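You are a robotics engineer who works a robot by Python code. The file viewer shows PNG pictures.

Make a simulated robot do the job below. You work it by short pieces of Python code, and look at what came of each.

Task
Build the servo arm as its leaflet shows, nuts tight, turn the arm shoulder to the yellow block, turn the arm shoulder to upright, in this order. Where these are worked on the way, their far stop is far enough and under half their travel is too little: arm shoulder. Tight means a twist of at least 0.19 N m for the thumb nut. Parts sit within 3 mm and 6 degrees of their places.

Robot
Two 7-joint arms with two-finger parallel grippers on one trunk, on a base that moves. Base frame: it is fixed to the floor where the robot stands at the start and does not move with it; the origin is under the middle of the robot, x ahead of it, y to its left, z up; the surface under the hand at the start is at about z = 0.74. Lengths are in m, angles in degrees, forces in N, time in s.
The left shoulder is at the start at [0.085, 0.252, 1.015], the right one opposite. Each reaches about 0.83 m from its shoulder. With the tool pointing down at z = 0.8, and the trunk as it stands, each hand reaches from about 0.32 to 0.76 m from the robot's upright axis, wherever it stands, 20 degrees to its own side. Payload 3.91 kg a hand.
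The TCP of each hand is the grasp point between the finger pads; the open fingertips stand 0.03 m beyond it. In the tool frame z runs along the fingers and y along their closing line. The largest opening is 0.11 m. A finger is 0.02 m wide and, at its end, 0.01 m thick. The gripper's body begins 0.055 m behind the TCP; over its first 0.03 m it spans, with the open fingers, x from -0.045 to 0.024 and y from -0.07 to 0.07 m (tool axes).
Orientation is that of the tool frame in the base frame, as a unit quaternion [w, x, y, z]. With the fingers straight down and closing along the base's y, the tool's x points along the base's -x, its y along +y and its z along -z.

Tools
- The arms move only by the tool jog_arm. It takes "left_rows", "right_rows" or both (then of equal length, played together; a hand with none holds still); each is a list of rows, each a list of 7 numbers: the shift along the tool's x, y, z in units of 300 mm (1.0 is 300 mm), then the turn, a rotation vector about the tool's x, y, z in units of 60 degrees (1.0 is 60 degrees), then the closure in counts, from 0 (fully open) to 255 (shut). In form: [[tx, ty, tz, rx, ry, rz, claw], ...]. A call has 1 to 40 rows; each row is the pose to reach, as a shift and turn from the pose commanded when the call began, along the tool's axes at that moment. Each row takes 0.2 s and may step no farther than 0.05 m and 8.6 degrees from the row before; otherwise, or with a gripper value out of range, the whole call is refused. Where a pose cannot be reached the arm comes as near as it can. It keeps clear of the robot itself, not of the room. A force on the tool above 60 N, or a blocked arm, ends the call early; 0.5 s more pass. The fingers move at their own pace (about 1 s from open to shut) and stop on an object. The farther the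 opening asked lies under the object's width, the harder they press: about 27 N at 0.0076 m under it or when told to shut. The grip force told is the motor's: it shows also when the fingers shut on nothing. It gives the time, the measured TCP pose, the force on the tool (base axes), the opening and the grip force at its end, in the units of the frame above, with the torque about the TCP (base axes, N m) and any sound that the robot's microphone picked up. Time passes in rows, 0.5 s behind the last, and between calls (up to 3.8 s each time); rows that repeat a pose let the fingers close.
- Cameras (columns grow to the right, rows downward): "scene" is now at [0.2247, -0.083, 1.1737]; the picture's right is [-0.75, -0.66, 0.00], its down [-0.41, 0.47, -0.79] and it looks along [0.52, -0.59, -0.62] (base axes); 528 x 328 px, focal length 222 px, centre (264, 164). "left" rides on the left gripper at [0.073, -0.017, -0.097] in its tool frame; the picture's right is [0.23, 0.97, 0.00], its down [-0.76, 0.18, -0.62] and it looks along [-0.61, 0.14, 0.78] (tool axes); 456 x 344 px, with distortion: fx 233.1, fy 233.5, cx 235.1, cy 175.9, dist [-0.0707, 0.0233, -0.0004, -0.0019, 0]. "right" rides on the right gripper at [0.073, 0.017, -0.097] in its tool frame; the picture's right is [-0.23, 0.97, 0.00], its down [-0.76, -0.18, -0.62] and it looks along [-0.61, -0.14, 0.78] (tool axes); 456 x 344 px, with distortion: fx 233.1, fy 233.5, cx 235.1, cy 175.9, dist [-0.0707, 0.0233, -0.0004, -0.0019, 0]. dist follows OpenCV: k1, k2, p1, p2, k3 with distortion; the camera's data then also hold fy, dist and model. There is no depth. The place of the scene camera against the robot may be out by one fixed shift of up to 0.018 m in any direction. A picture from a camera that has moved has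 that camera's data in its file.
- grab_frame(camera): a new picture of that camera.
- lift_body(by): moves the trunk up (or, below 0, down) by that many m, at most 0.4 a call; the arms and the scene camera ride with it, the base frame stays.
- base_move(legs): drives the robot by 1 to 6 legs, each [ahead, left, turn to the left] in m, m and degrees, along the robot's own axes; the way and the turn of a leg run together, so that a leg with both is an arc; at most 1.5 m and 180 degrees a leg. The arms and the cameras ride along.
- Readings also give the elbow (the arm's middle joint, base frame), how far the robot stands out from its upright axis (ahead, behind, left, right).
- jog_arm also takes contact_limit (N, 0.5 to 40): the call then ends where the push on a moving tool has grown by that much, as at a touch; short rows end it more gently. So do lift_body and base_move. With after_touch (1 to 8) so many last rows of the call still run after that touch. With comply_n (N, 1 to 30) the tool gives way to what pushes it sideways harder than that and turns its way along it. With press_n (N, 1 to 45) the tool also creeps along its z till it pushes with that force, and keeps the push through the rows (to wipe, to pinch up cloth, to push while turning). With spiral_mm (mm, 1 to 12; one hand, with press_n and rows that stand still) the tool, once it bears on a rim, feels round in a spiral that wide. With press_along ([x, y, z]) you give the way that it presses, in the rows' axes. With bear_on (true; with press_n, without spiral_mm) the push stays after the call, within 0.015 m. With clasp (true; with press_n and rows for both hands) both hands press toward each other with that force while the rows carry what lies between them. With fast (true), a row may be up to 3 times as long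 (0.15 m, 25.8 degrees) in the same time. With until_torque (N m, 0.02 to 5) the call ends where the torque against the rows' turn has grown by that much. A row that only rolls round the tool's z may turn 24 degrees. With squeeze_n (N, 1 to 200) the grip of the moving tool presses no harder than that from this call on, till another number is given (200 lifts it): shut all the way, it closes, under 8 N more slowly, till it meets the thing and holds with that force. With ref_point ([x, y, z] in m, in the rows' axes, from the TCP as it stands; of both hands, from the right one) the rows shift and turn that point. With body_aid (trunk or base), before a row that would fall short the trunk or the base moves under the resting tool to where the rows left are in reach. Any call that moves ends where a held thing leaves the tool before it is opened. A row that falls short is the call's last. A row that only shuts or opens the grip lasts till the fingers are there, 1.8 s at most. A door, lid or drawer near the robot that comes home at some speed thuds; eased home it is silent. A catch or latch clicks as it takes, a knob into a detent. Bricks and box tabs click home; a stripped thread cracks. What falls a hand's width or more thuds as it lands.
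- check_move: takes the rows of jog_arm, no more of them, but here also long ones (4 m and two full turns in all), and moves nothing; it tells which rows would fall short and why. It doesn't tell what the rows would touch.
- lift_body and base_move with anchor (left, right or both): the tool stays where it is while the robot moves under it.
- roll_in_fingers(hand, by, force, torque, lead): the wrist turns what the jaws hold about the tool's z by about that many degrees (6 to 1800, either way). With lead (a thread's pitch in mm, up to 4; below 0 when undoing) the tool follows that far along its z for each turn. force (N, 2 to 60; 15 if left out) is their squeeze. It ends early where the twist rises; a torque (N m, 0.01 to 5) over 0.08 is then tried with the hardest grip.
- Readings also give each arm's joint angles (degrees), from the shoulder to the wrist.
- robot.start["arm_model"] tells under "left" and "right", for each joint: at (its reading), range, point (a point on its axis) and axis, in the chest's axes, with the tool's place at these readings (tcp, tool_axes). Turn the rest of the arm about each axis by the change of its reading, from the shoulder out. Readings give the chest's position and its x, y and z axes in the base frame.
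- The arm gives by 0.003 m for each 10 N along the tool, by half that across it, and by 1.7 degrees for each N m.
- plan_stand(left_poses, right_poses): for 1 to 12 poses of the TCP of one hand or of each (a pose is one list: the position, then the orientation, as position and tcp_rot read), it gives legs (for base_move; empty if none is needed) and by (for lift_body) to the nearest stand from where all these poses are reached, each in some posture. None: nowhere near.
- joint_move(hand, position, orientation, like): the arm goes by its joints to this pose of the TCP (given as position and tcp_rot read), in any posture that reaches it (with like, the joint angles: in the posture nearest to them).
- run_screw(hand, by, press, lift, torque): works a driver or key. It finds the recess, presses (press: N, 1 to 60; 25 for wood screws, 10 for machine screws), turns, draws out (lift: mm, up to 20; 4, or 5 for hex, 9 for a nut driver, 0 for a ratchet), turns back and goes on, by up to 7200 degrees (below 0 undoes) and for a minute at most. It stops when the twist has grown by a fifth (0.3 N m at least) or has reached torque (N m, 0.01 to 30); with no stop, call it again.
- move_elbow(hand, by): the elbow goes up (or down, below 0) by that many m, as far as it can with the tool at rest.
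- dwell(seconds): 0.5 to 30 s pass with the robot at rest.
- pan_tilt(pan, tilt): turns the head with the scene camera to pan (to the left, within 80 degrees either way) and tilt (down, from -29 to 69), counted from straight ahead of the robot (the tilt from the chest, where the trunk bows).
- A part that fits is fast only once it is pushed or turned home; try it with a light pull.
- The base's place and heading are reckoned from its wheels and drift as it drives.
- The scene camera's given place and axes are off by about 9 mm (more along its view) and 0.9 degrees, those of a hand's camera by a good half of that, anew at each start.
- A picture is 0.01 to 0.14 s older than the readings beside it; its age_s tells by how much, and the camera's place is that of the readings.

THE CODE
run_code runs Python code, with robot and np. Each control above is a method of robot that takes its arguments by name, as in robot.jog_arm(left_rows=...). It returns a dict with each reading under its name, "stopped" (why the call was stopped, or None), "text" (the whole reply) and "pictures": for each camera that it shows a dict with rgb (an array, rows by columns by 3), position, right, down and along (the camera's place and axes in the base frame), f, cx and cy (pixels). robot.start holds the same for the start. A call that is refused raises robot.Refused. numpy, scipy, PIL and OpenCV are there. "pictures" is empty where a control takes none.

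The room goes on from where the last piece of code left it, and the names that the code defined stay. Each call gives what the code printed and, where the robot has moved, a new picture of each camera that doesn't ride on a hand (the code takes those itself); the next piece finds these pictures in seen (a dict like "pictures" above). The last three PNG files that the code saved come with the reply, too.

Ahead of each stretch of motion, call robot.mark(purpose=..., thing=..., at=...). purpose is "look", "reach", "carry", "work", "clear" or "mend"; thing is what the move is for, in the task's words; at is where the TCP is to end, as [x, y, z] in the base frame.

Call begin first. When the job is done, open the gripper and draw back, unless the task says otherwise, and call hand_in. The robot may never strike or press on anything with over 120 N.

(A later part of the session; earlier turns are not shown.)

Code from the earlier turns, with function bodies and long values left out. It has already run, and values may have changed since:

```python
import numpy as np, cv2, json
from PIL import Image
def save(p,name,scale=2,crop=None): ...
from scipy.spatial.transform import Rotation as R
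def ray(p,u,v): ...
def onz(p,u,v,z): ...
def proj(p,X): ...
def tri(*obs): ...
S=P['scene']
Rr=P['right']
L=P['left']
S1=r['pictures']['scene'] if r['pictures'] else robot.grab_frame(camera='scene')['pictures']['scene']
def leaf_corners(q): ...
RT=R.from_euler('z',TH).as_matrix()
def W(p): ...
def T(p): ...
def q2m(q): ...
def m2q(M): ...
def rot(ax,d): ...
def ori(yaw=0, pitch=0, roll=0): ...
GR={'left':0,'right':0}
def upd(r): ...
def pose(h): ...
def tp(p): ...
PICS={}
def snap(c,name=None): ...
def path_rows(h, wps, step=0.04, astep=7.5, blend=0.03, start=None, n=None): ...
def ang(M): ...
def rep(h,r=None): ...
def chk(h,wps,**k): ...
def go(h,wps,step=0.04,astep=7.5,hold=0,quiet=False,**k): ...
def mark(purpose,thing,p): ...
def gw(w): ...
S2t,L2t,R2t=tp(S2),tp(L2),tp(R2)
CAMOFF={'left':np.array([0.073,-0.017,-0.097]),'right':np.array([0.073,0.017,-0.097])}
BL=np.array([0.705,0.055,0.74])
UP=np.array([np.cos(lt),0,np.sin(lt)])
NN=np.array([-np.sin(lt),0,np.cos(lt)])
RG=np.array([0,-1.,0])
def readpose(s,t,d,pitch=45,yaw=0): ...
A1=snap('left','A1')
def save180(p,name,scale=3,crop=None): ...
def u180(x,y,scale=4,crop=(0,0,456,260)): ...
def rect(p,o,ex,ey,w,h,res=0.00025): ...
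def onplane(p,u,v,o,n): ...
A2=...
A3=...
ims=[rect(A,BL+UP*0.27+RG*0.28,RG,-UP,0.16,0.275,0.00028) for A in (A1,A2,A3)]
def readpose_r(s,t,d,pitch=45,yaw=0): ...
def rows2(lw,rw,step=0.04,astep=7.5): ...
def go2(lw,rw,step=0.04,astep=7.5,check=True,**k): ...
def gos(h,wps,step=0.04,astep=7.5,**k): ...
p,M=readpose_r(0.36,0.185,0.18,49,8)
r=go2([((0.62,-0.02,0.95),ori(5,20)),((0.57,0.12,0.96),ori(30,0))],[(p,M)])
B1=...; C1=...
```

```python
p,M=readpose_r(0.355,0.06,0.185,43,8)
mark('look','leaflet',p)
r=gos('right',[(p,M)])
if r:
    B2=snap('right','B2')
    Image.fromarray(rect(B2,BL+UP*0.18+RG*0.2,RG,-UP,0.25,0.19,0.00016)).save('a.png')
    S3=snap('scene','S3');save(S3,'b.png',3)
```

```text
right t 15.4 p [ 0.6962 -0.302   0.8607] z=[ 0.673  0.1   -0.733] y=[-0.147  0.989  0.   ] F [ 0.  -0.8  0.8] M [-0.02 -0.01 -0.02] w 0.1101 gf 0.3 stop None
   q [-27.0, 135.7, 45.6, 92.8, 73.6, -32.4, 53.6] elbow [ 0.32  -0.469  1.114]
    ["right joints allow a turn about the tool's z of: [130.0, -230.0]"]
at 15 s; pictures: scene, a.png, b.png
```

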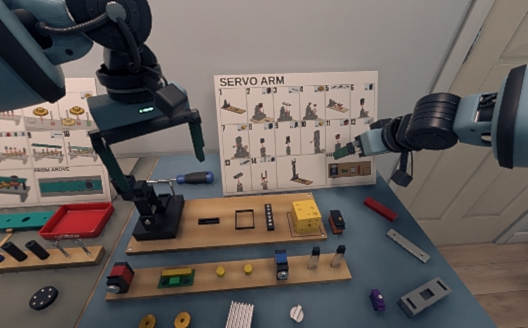

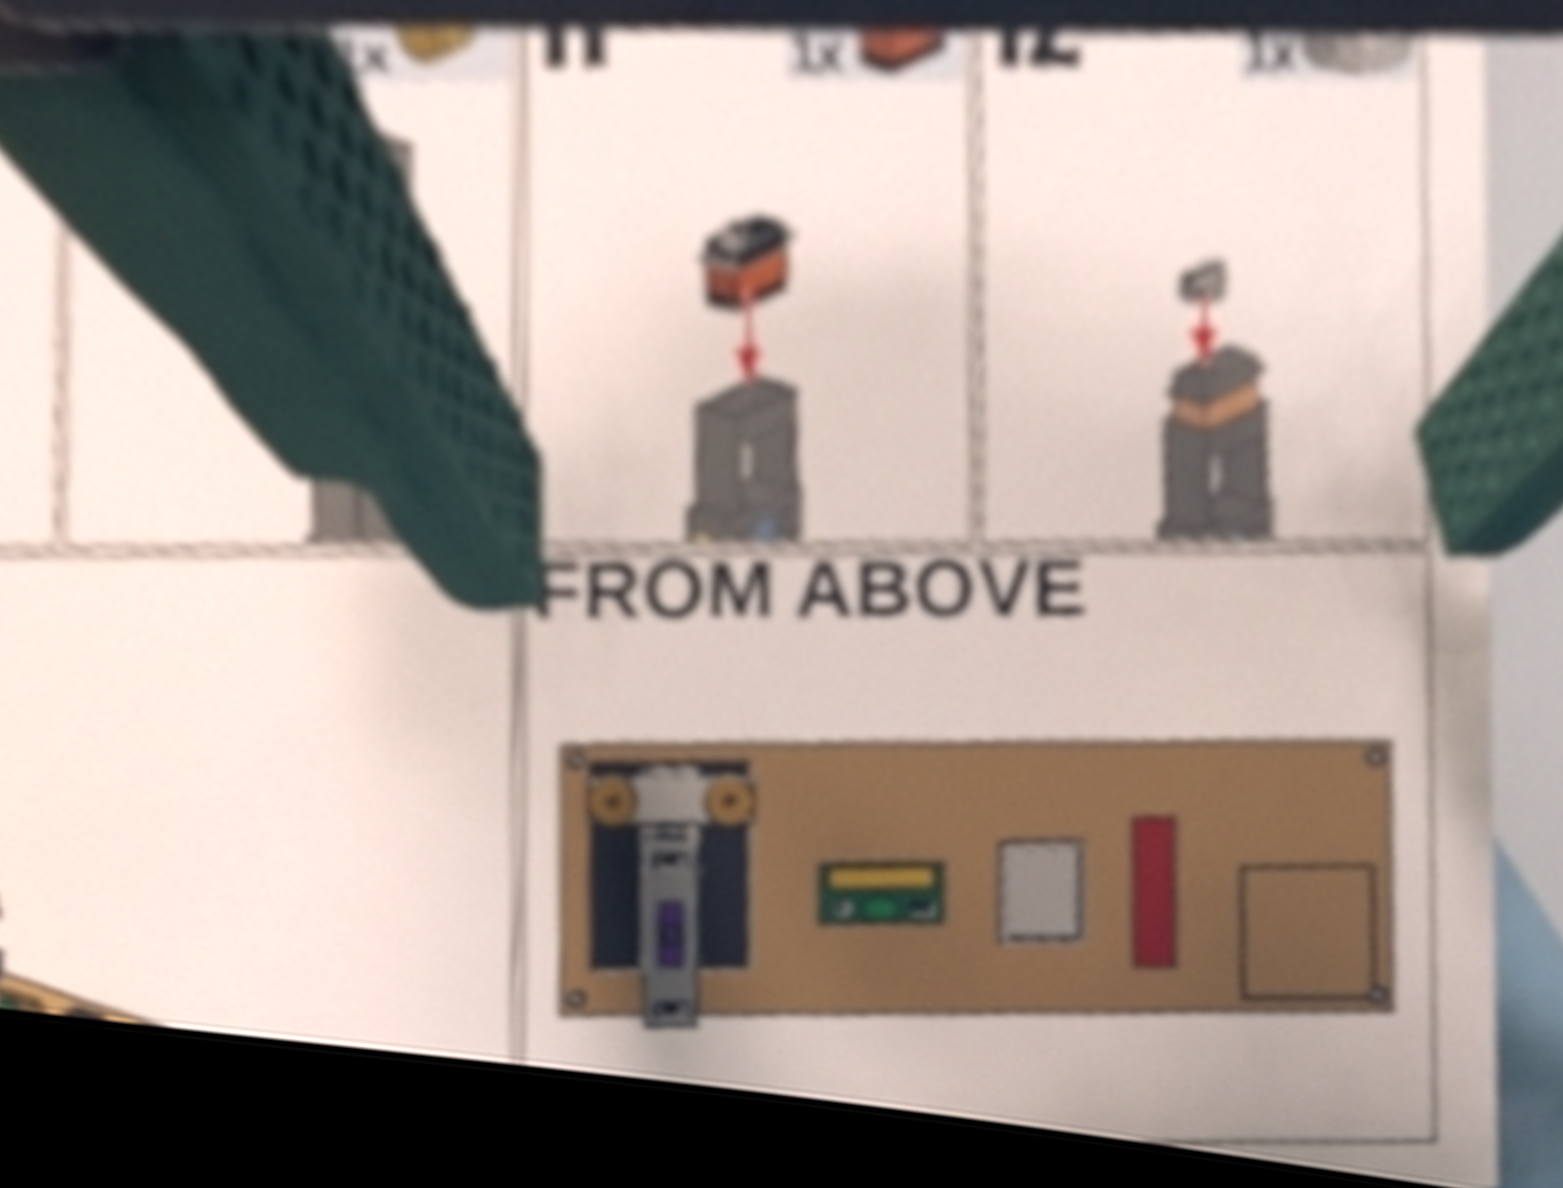

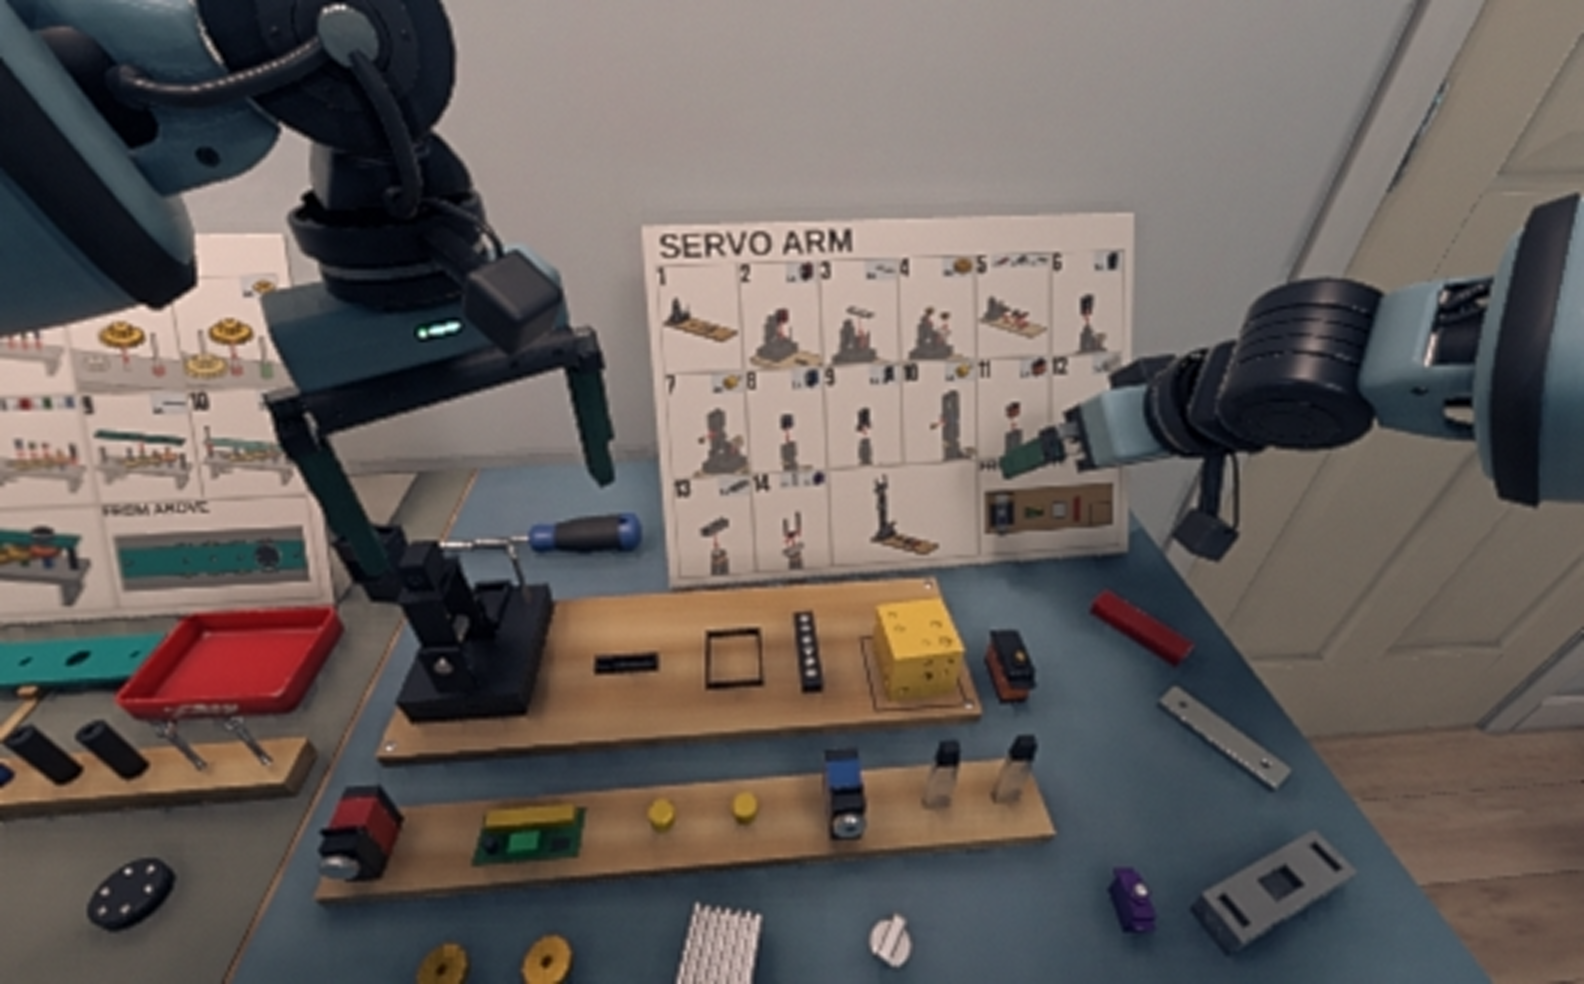

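```python
def gam(p,g=0.6):
    q=dict(p);q['rgb']=(255*(p['rgb']/255.)**g).astype(np.uint8);return q
save(gam(S),'a.png',10,(135,115,235,200))
save(gam(L),'b.png',4,(0,0,456,280))
a=cv2.resize(gam(S)['rgb'][55:120,440:528],None,fx=9,fy=9,interpolation=cv2.INTER_CUBIC)
b=cv2.resize(gam(S1)['rgb'][100:165,390:478],None,fx=9,fy=9,interpolation=cv2.INTER_CUBIC)
Image.fromarray(np.hstack([a,b])).save('c.png')
```

```text
at 15 s; pictures: a.png, b.png, c.png
```

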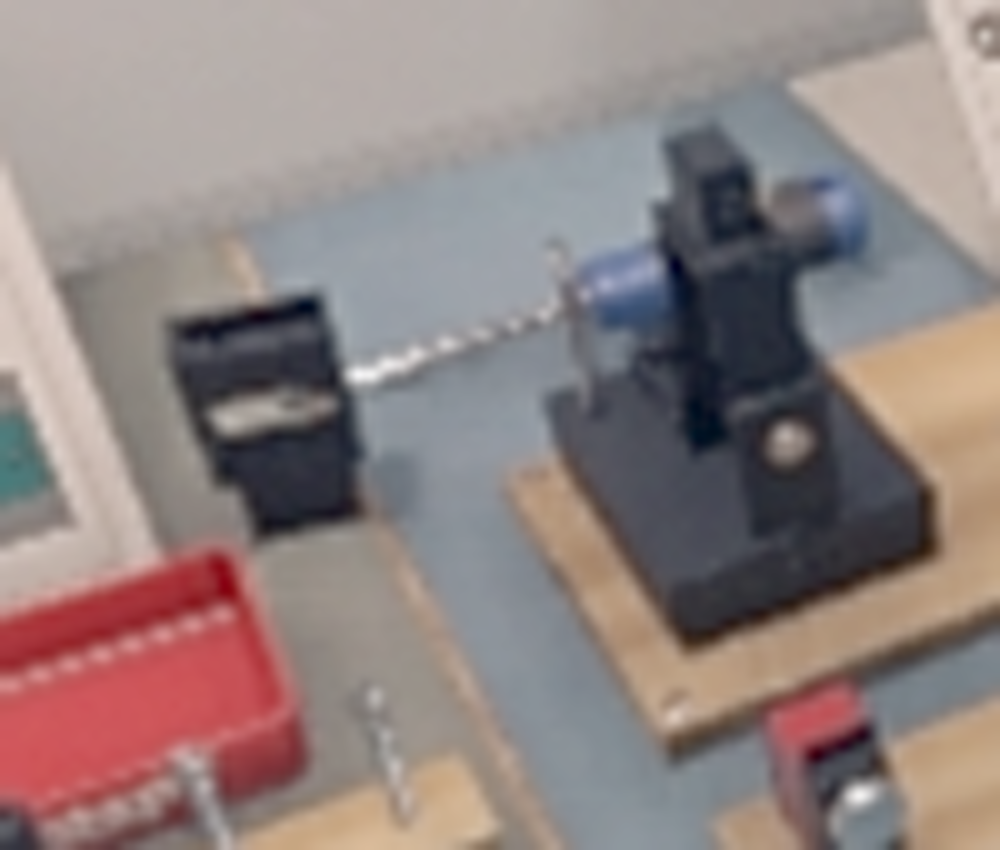

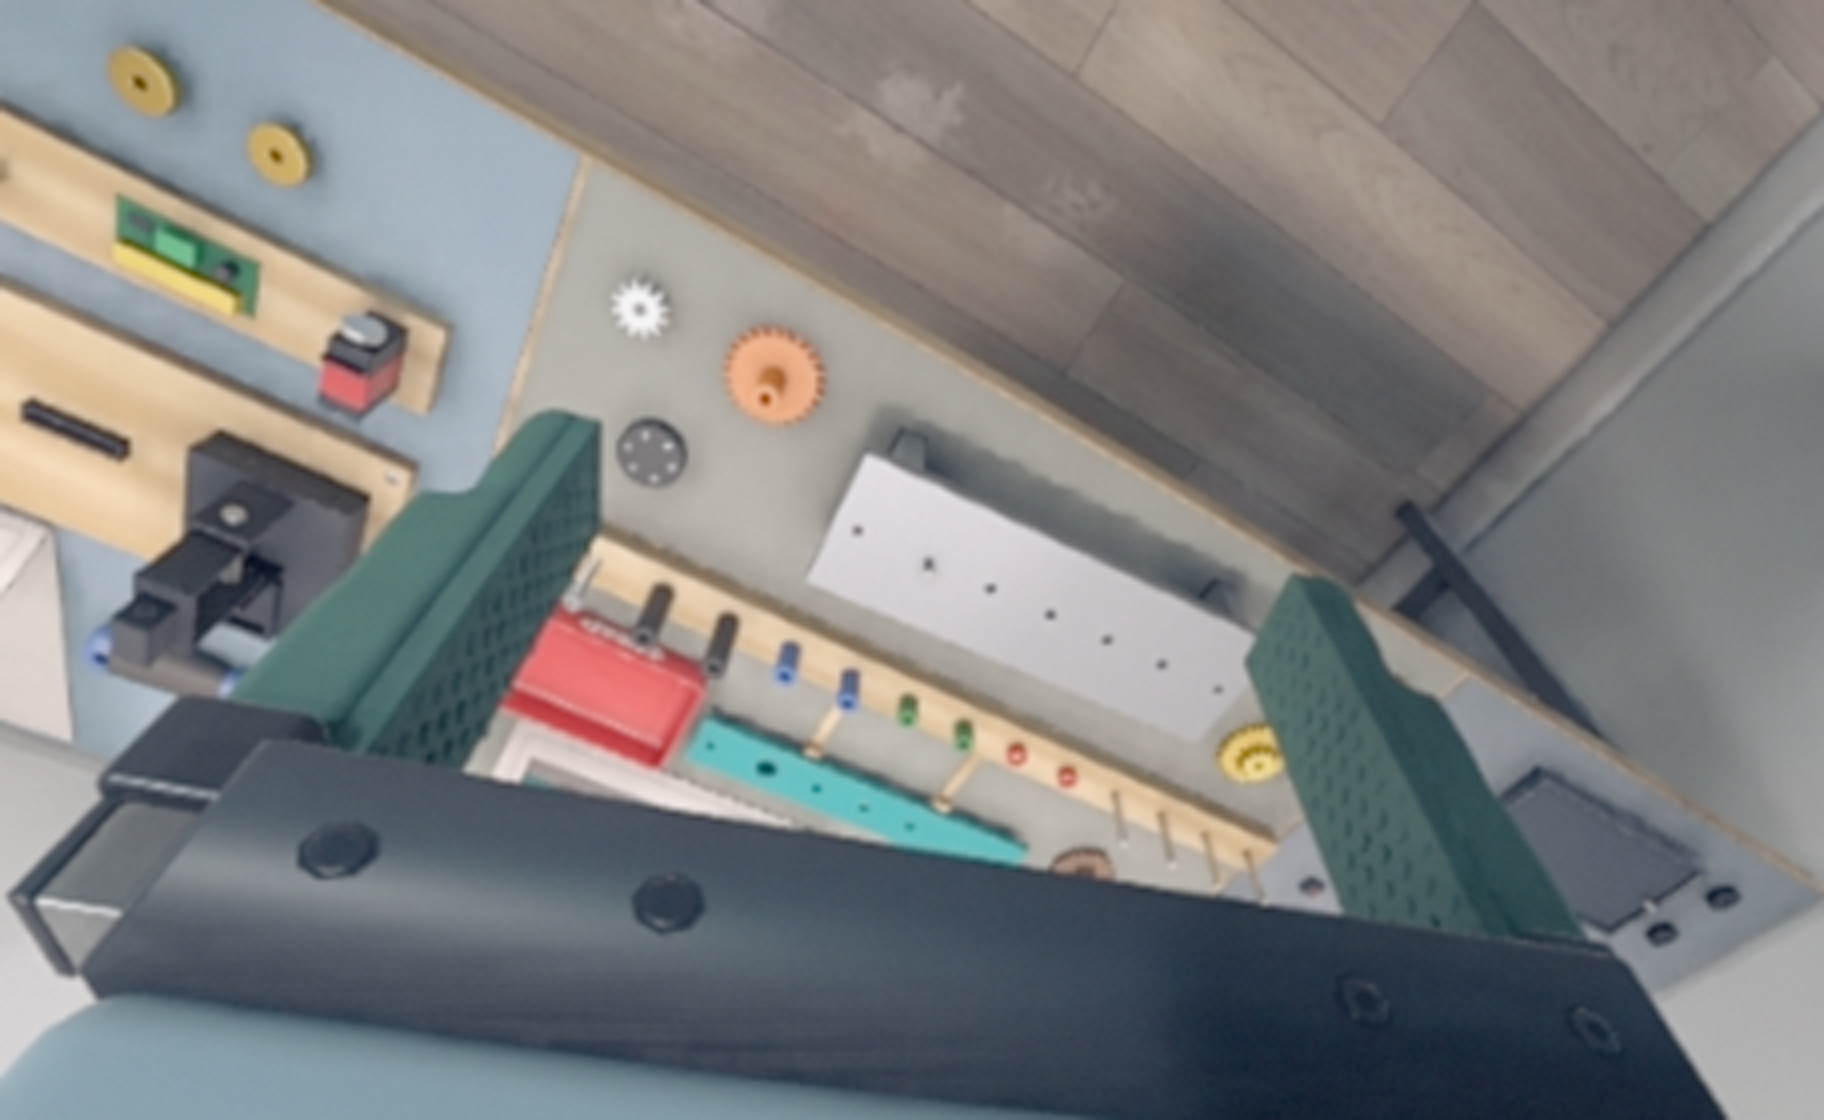

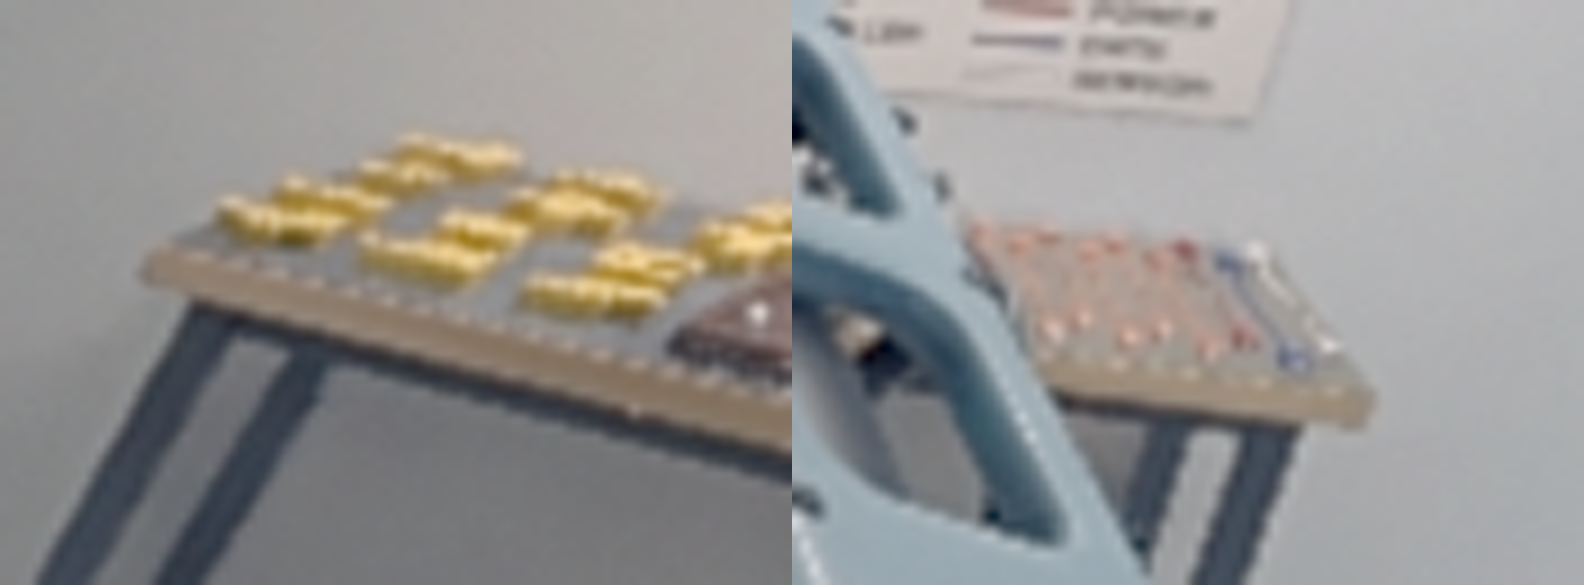

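```python
a=np.hstack([gam(B1)['rgb'][:260][::-1,::-1],gam(B2)['rgb'][:260][::-1,::-1]])
save({'rgb':a},'a.png',2)
mark('look','forked link of step 9',pose('left')[0])
upd(robot.pan_tilt(pan=55,tilt=45))
S4=snap('scene','S4');save(gam(S4,0.7),'b.png',3)
```

```text
at 17 s; pictures: scene, a.png, b.png
```

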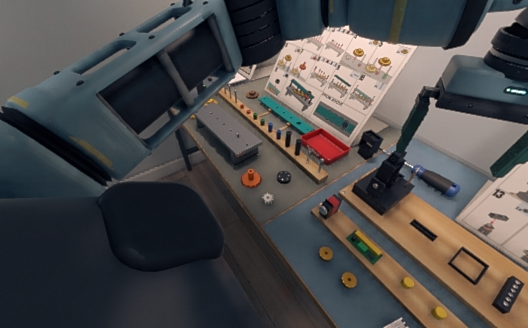

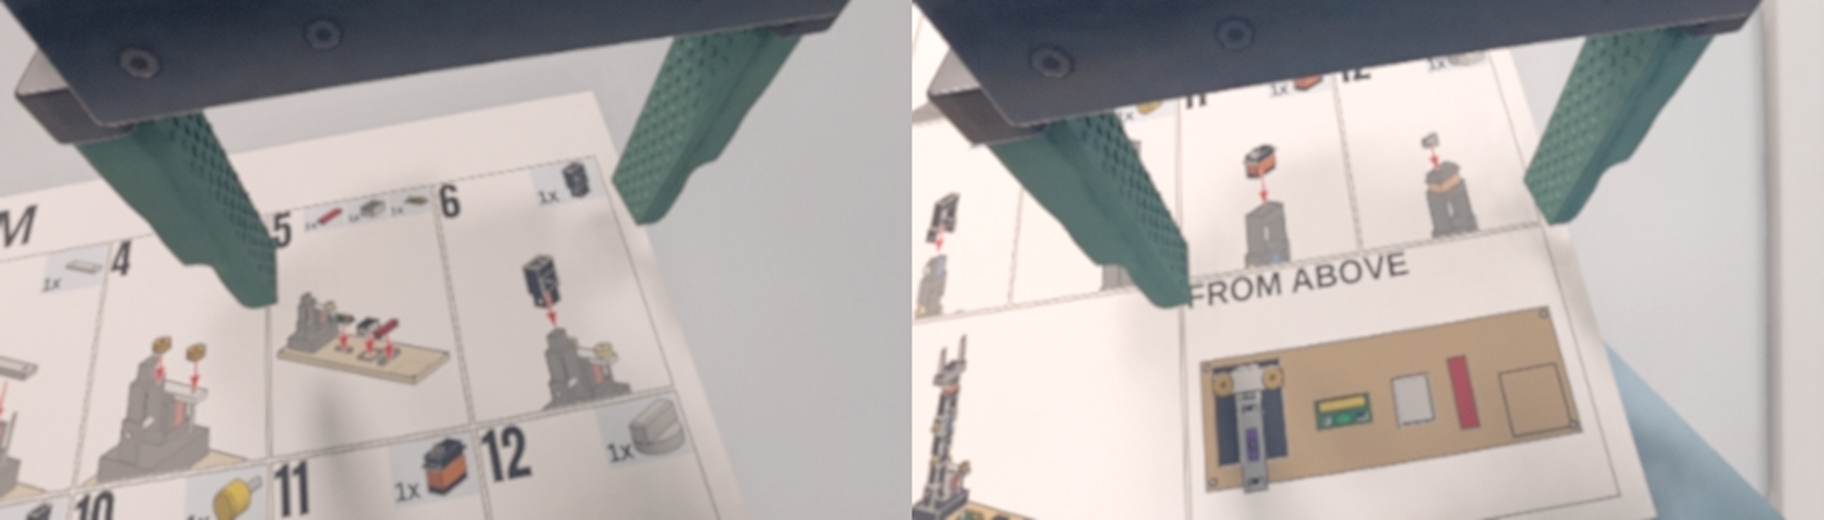

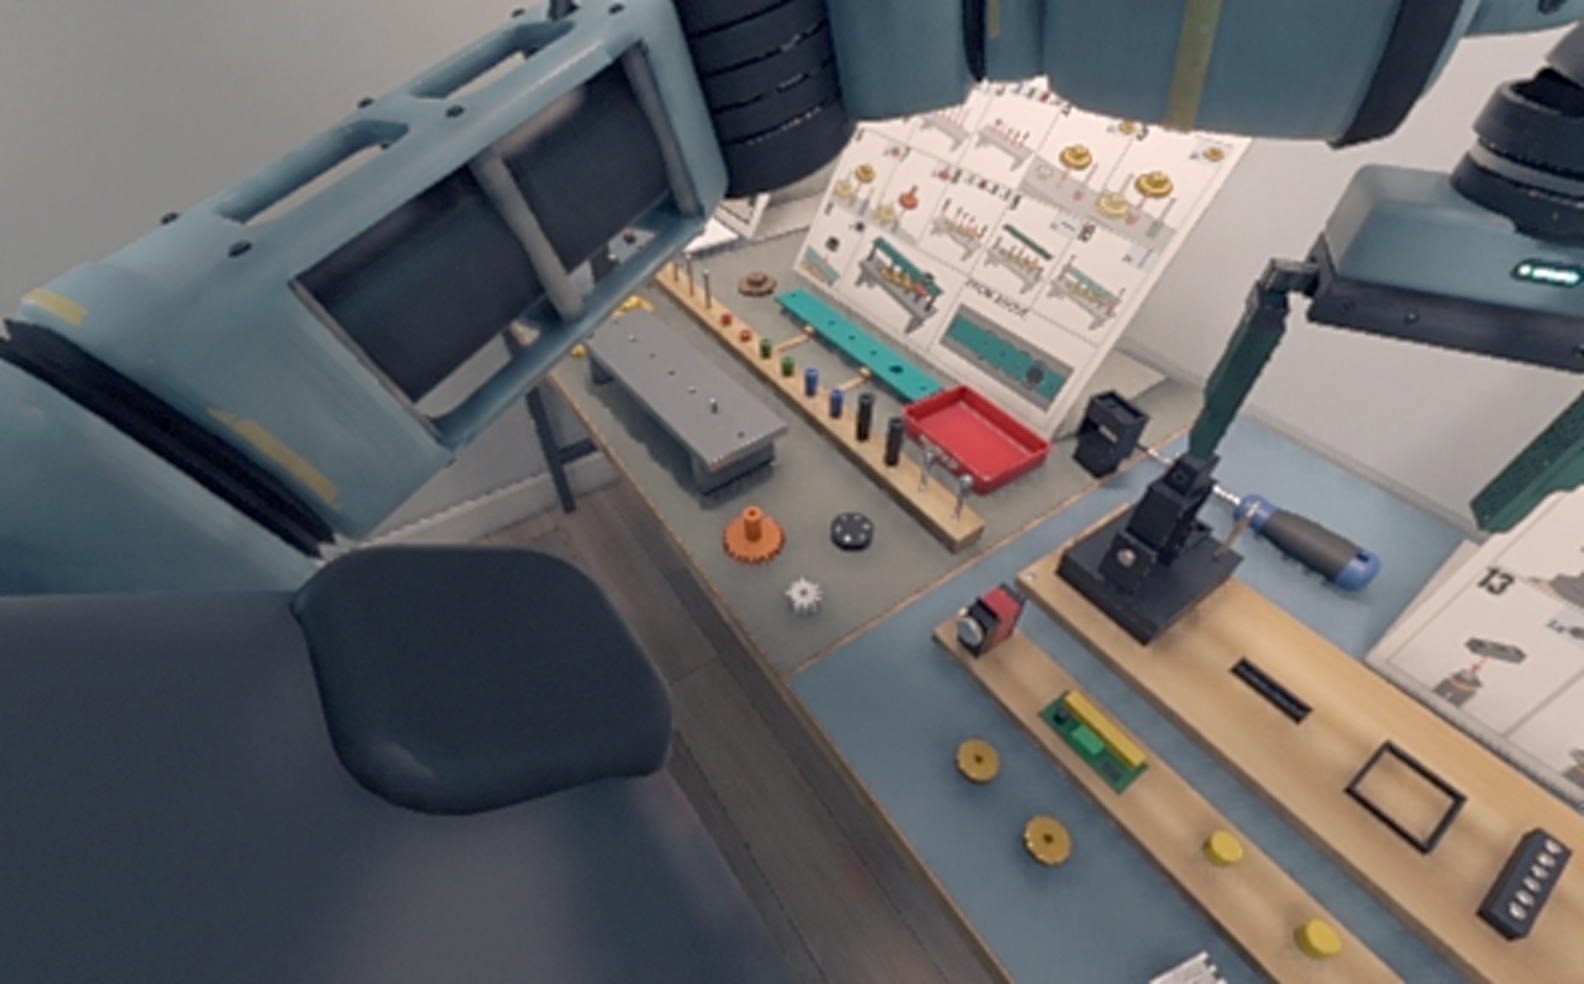

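```python
upd(robot.pan_tilt(pan=-75,tilt=20))
S5=snap('scene','S5');save(gam(S5,0.7),'b.png',3)
save(gam(S4,0.7),'a.png',10,(170,60,280,130))
```

```text
at 20 s; pictures: scene, b.png, a.png
```

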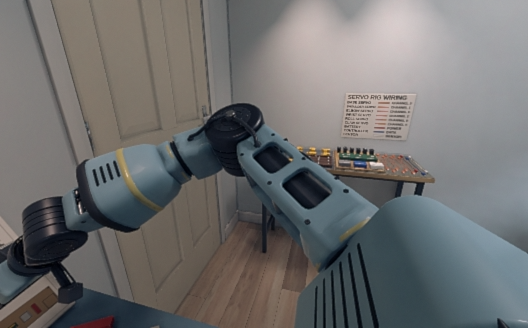

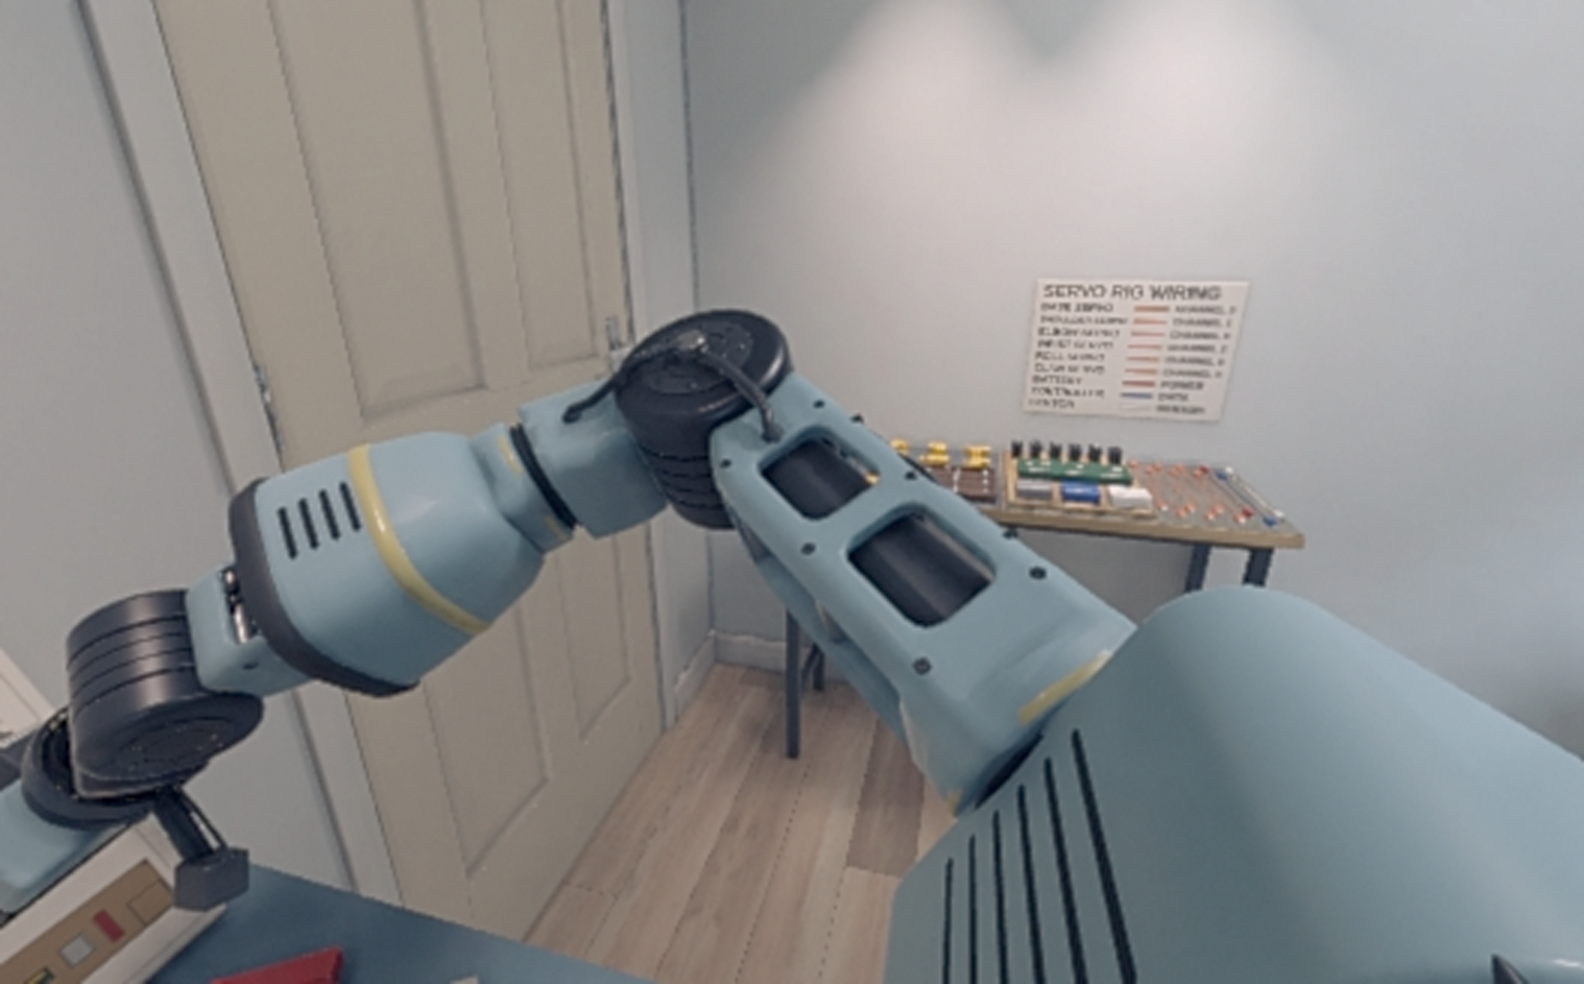

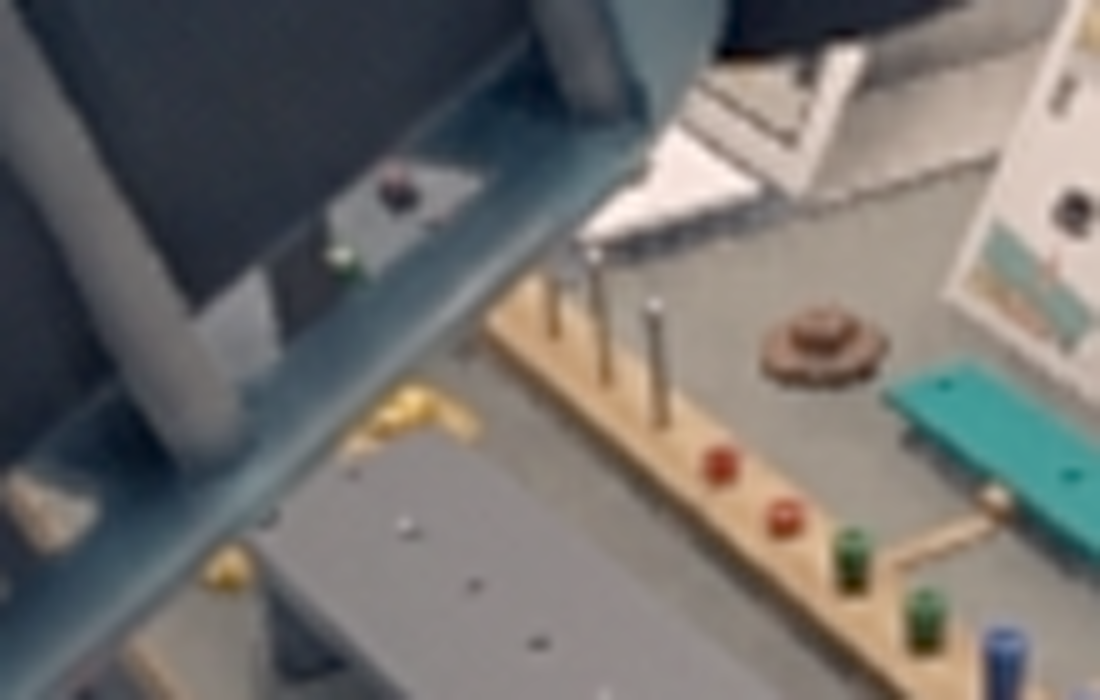

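```python
def ortho(p,z=0.74,a=(0.25,1.05),b=(0.6,-0.55),res=0.0014):
    X0=np.array([a[1],b[0],z])
    im=rect(gam(p,0.7),X0,np.array([0,-1.,0]),np.array([-1.,0,0]),b[0]-b[1],a[1]-a[0],res)
    return im
o=[ortho(x) for x in (tp(S),S2t,tp(Rr),L2t)]
Image.fromarray(np.vstack([np.hstack(o[:2]),np.hstack(o[2:])])).save('a.png')
```

```text
at 20 s; pictures: a.png
```

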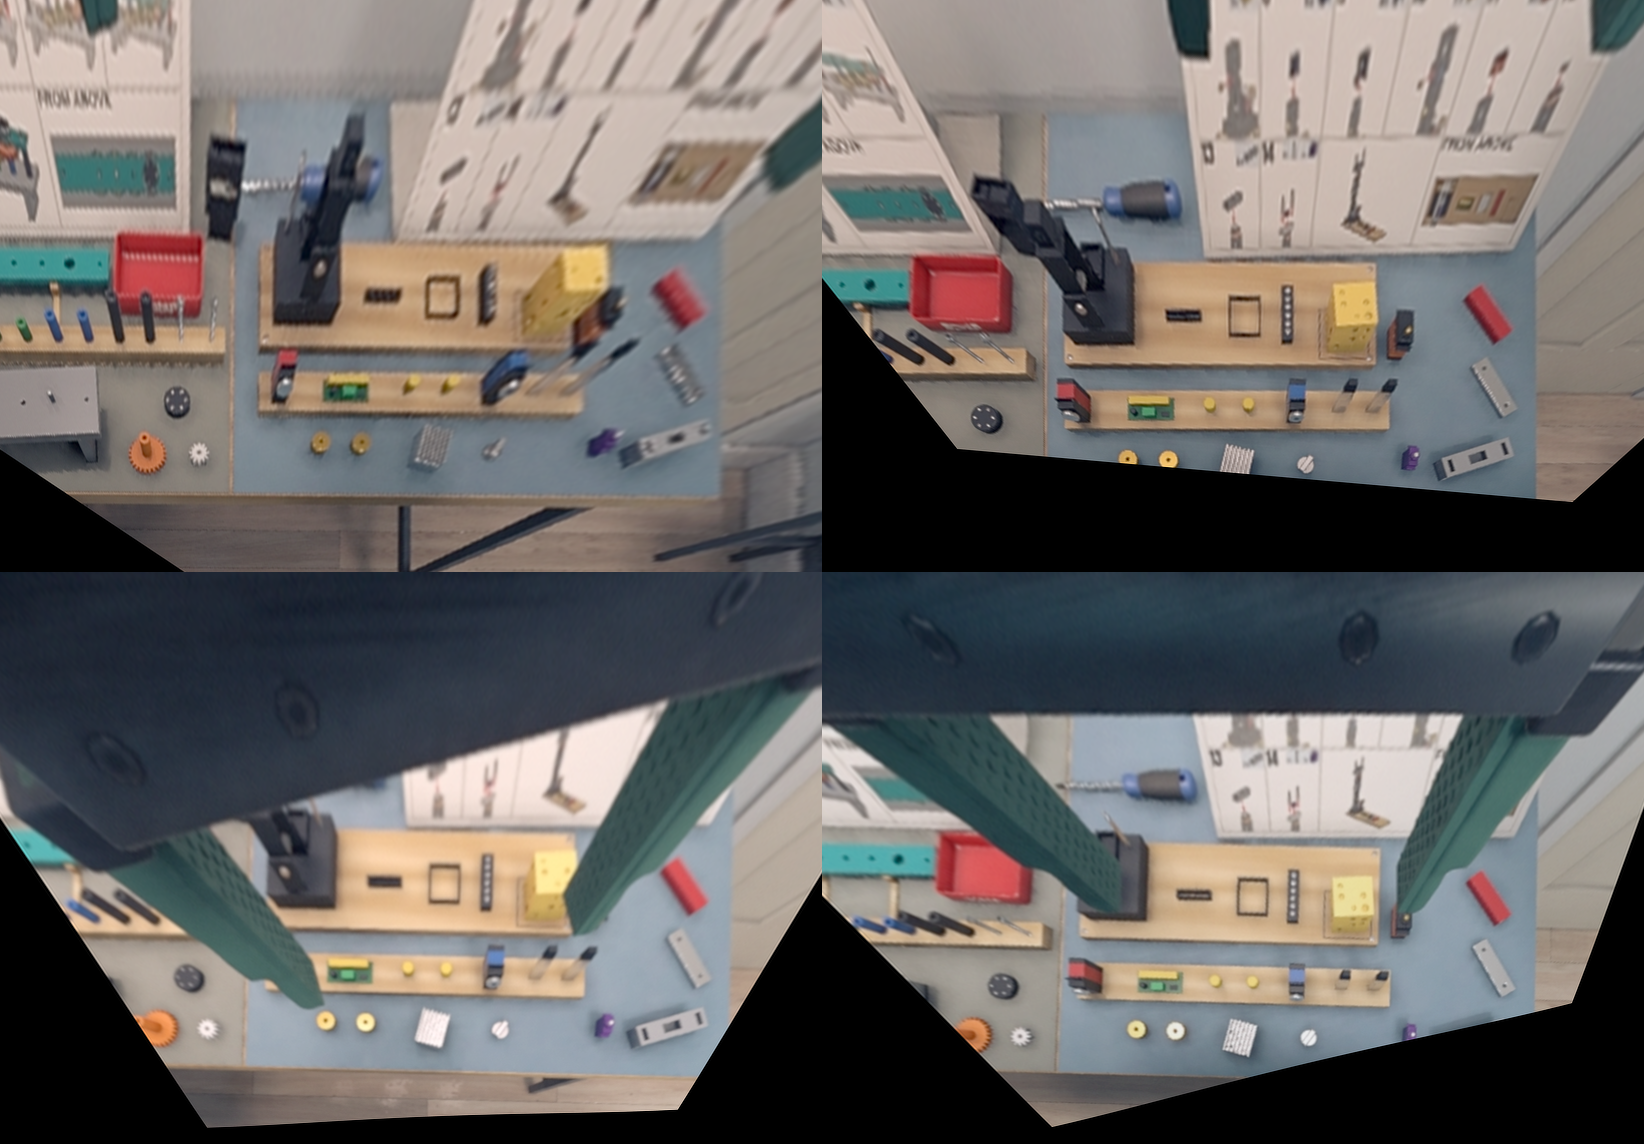

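```python
o=[ortho(x,b=(1.9,0.1),res=0.0012,a=(0.3,0.95)) for x in (tp(L),S4)]
Image.fromarray(np.vstack(o)).save('a.png')
save(gam(C1,0.55),'b.png',9,(210,130,330,230))
```

```text
at 20 s; pictures: a.png, b.png
```

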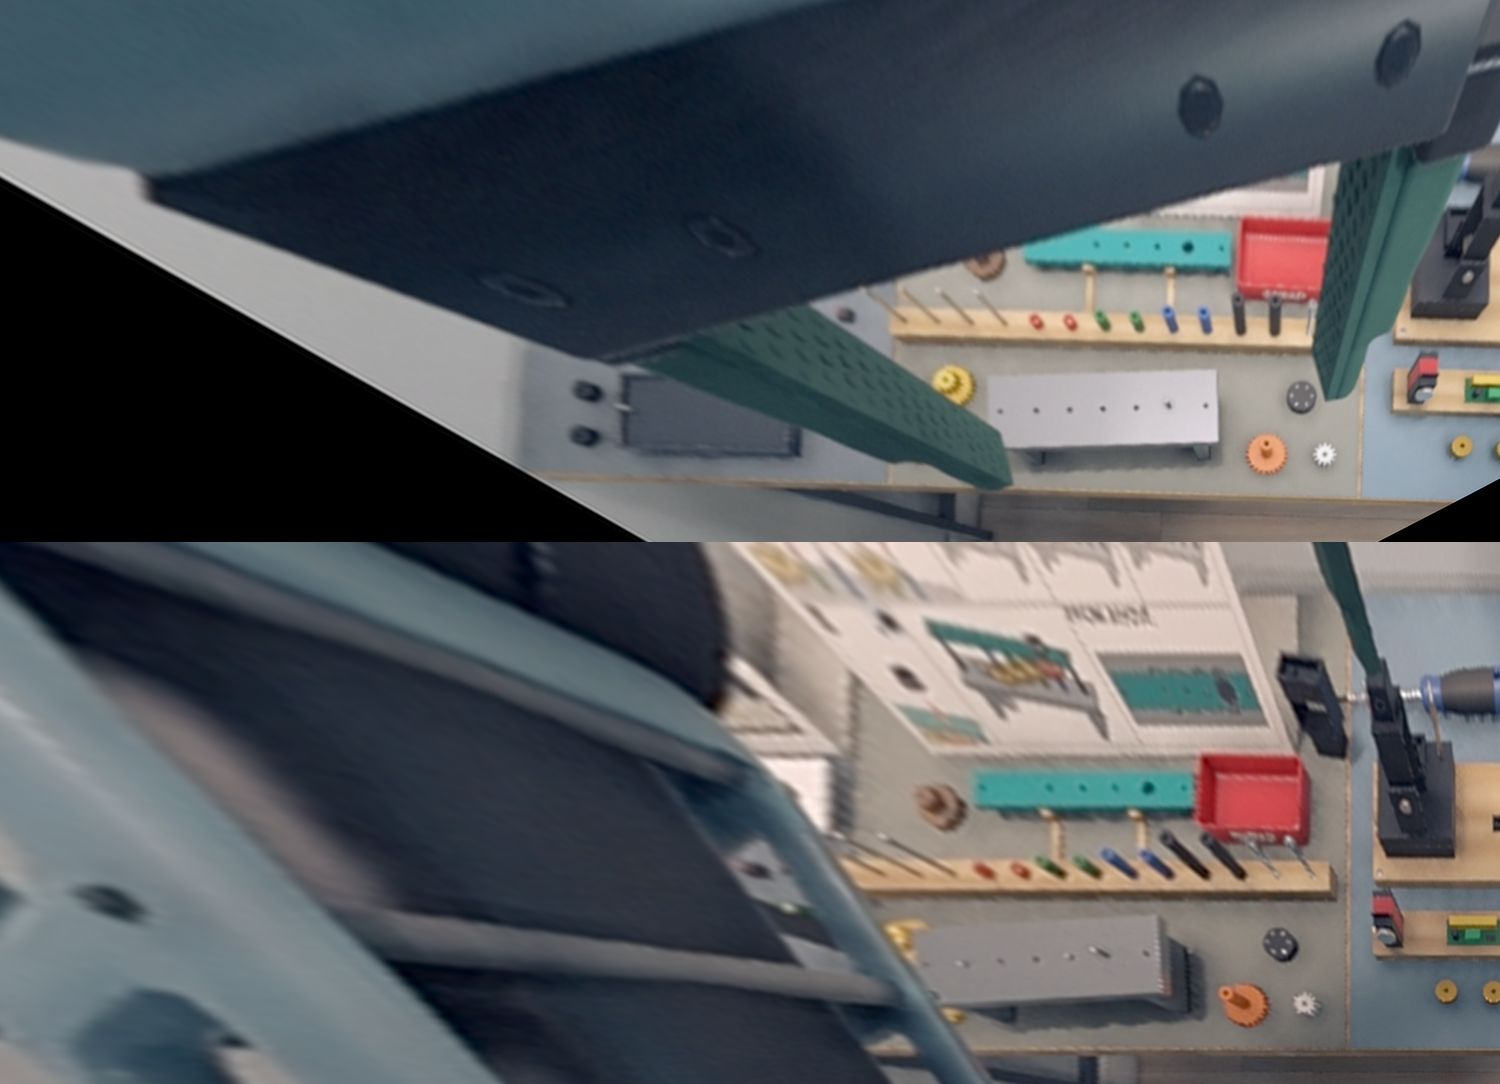

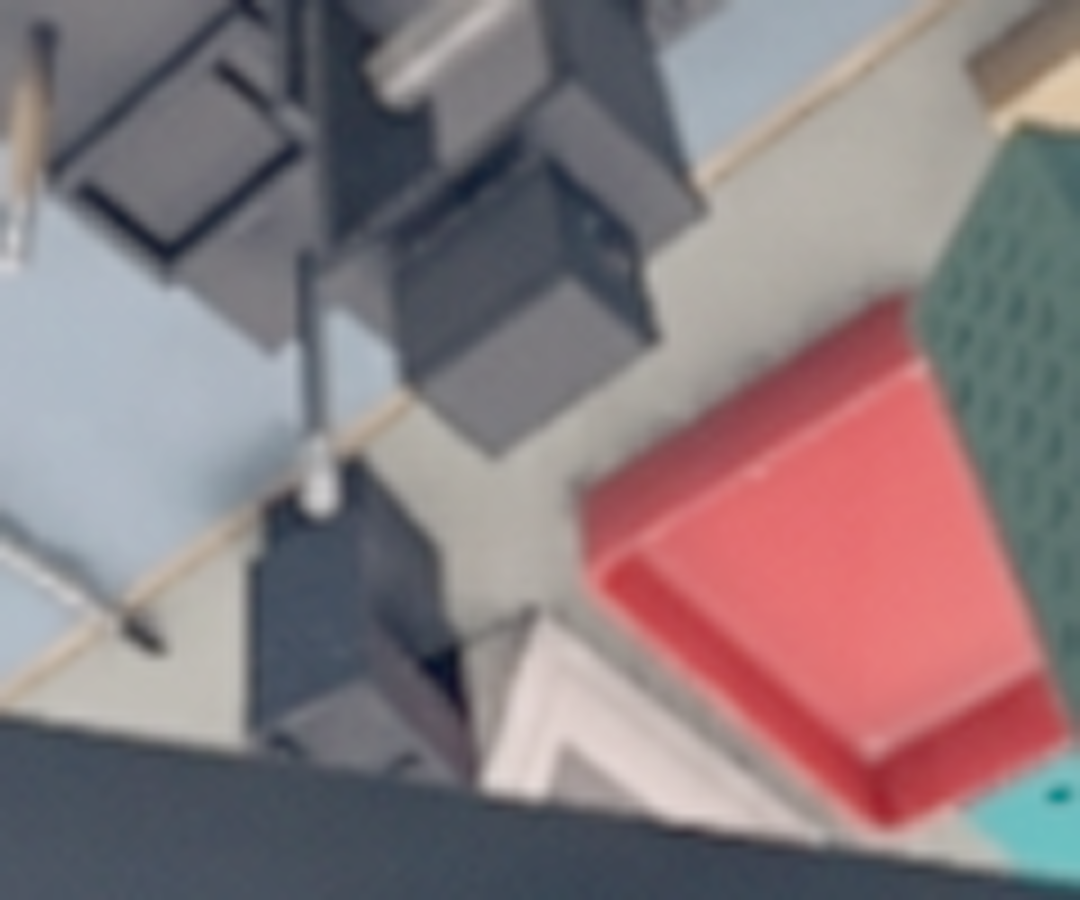

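```python
PICS['L2']=L2t;PICS['R2']=R2t
CAM={'L2':'left','R2':'right','A1':'left','A2':'left','A3':'left','C1':'left','B1':'right','B2':'right'}
def Rc(p): 
    M=np.c_[p['right'],p['down'],p['along']]; U,_,V=np.linalg.svd(M); return U@V
for n in ['A1','A2','A3','C1','B1','B2']:
    p=PICS[n];h=CAM[n];t,M=p['pose'][h]
    print(n,M.T@(p['position']-t),np.degrees(R.from_matrix(M.T@Rc(p)).as_rotvec()))
p=C1;t,M=p['pose']['left']
for y in (0.055,-0.055):
    for x in (0.01,-0.01):
        uv=proj(p,t+M@np.array([x,y,0.03]))[0];print(x,y,(456-uv[0]-.5)*4,(260-uv[1]-.5)*4)
for x in [(578,378),(530,463),(1226,510),(1226,615)]:
    X=onplane(p,*u180(*x),t+M[:,2]*0.03,M[:,2]);print(M.T@(X-t))
```

```text
A1 [ 0.0736 -0.0175 -0.0967] [-32.4887 -25.993   73.7132]
A2 [ 0.0745 -0.0172 -0.0985] [-32.5268 -25.6004  73.8263]
A3 [ 0.0733 -0.0176 -0.098 ] [-32.5103 -25.8365  73.7695]
C1 [ 0.0725 -0.0171 -0.0974] [-32.5114 -25.8093  73.6039]
B1 [ 0.0746  0.0156 -0.098 ] [-27.3749 -34.3897  98.7421]
B2 [ 0.0727  0.016  -0.0986] [-27.4032 -34.5282  98.8225]
0.01 0.055 533.3335303887734 452.57414277981945
-0.01 0.055 585.0237923797847 355.88828693881555
0.01 -0.055 1237.942981092027 604.5154132141547
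-0.01 -0.055 1238.4489354776376 485.1618819895914
[-0.0053  0.0542  0.03  ]
[0.0119 0.0547 0.03  ]
[-0.0051 -0.0531  0.03  ]
[ 0.012  -0.0533  0.03  ]
at 20 s; pictures: none, as the robot has not moved
```

```python
for i in range(2):
    r=robot.grab_frame(camera='left');print(r.keys(),r['text']);p=tp(r['pictures']['left']);print(p['position'],p['along'],p['right'])
print(C1['position'],C1['along'],C1['right'])
t,M=pose('left');print(t,M.T@(p['position']-t),np.degrees(R.from_matrix(M.T@Rc(p)).as_rotvec()))
for h,pp,key in (('left',L,'left'),('right',Rr,'right')):
    t=np.array(robot.start[h+'_position']);M=q2m(robot.start[h+'_tcp_rot']);print(M.T@(pp['position']-t),M.T@Rc(pp))
for h,pp in (('left',L2t),('right',R2t)):
    t,M={'left':(T([0.4387,-0.5463,1.1067]),RT.T@q2m([0,0.13,0.992,-0.001])),'right':(T([0.2858,-0.9435,1.0506]),RT.T@q2m([0,.131,.991,0]))}[h];print(M.T@(pp['position']-t),M.T@Rc(pp))
```

```text
dict_keys(['stopped', 'text', 'taken', 'pictures']) taken
[0.5139 0.0683 1.0573] [ 0.4531  0.4263 -0.7829] [-0.6871  0.7266 -0.0021]
dict_keys(['stopped', 'text', 'taken', 'pictures']) taken
[0.5139 0.0683 1.0573] [ 0.4531  0.4263 -0.7829] [-0.6871  0.7266 -0.0021]
[0.5139 0.0685 1.0574] [ 0.4524  0.4261 -0.7834] [-0.6876  0.7261 -0.0022]
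[0.568  0.1194 0.9598] [ 0.0724 -0.017  -0.0975] [-32.3802 -25.8038  73.6345]
[ 0.072  -0.0158 -0.0953] [[ 0.2279 -0.7618 -0.6064]
 [ 0.9737  0.1771  0.1435]
 [-0.002  -0.6232  0.7821]]
[ 0.0717  0.0169 -0.0969] [[-0.2261 -0.7626 -0.6061]
 [ 0.9741 -0.1764 -0.1415]
 [ 0.001  -0.6224  0.7827]]
[ 0.0719 -0.0168 -0.0968] [[ 0.2263 -0.7616 -0.6073]
 [ 0.9741  0.1775  0.1404]
 [ 0.0008 -0.6233  0.782 ]]
[ 0.0724  0.0178 -0.0967] [[-0.2273 -0.7611 -0.6075]
 [ 0.9738 -0.1764 -0.1434]
 [ 0.002  -0.6241  0.7813]]
at 20 s; pictures: none, as the robot has not moved
```

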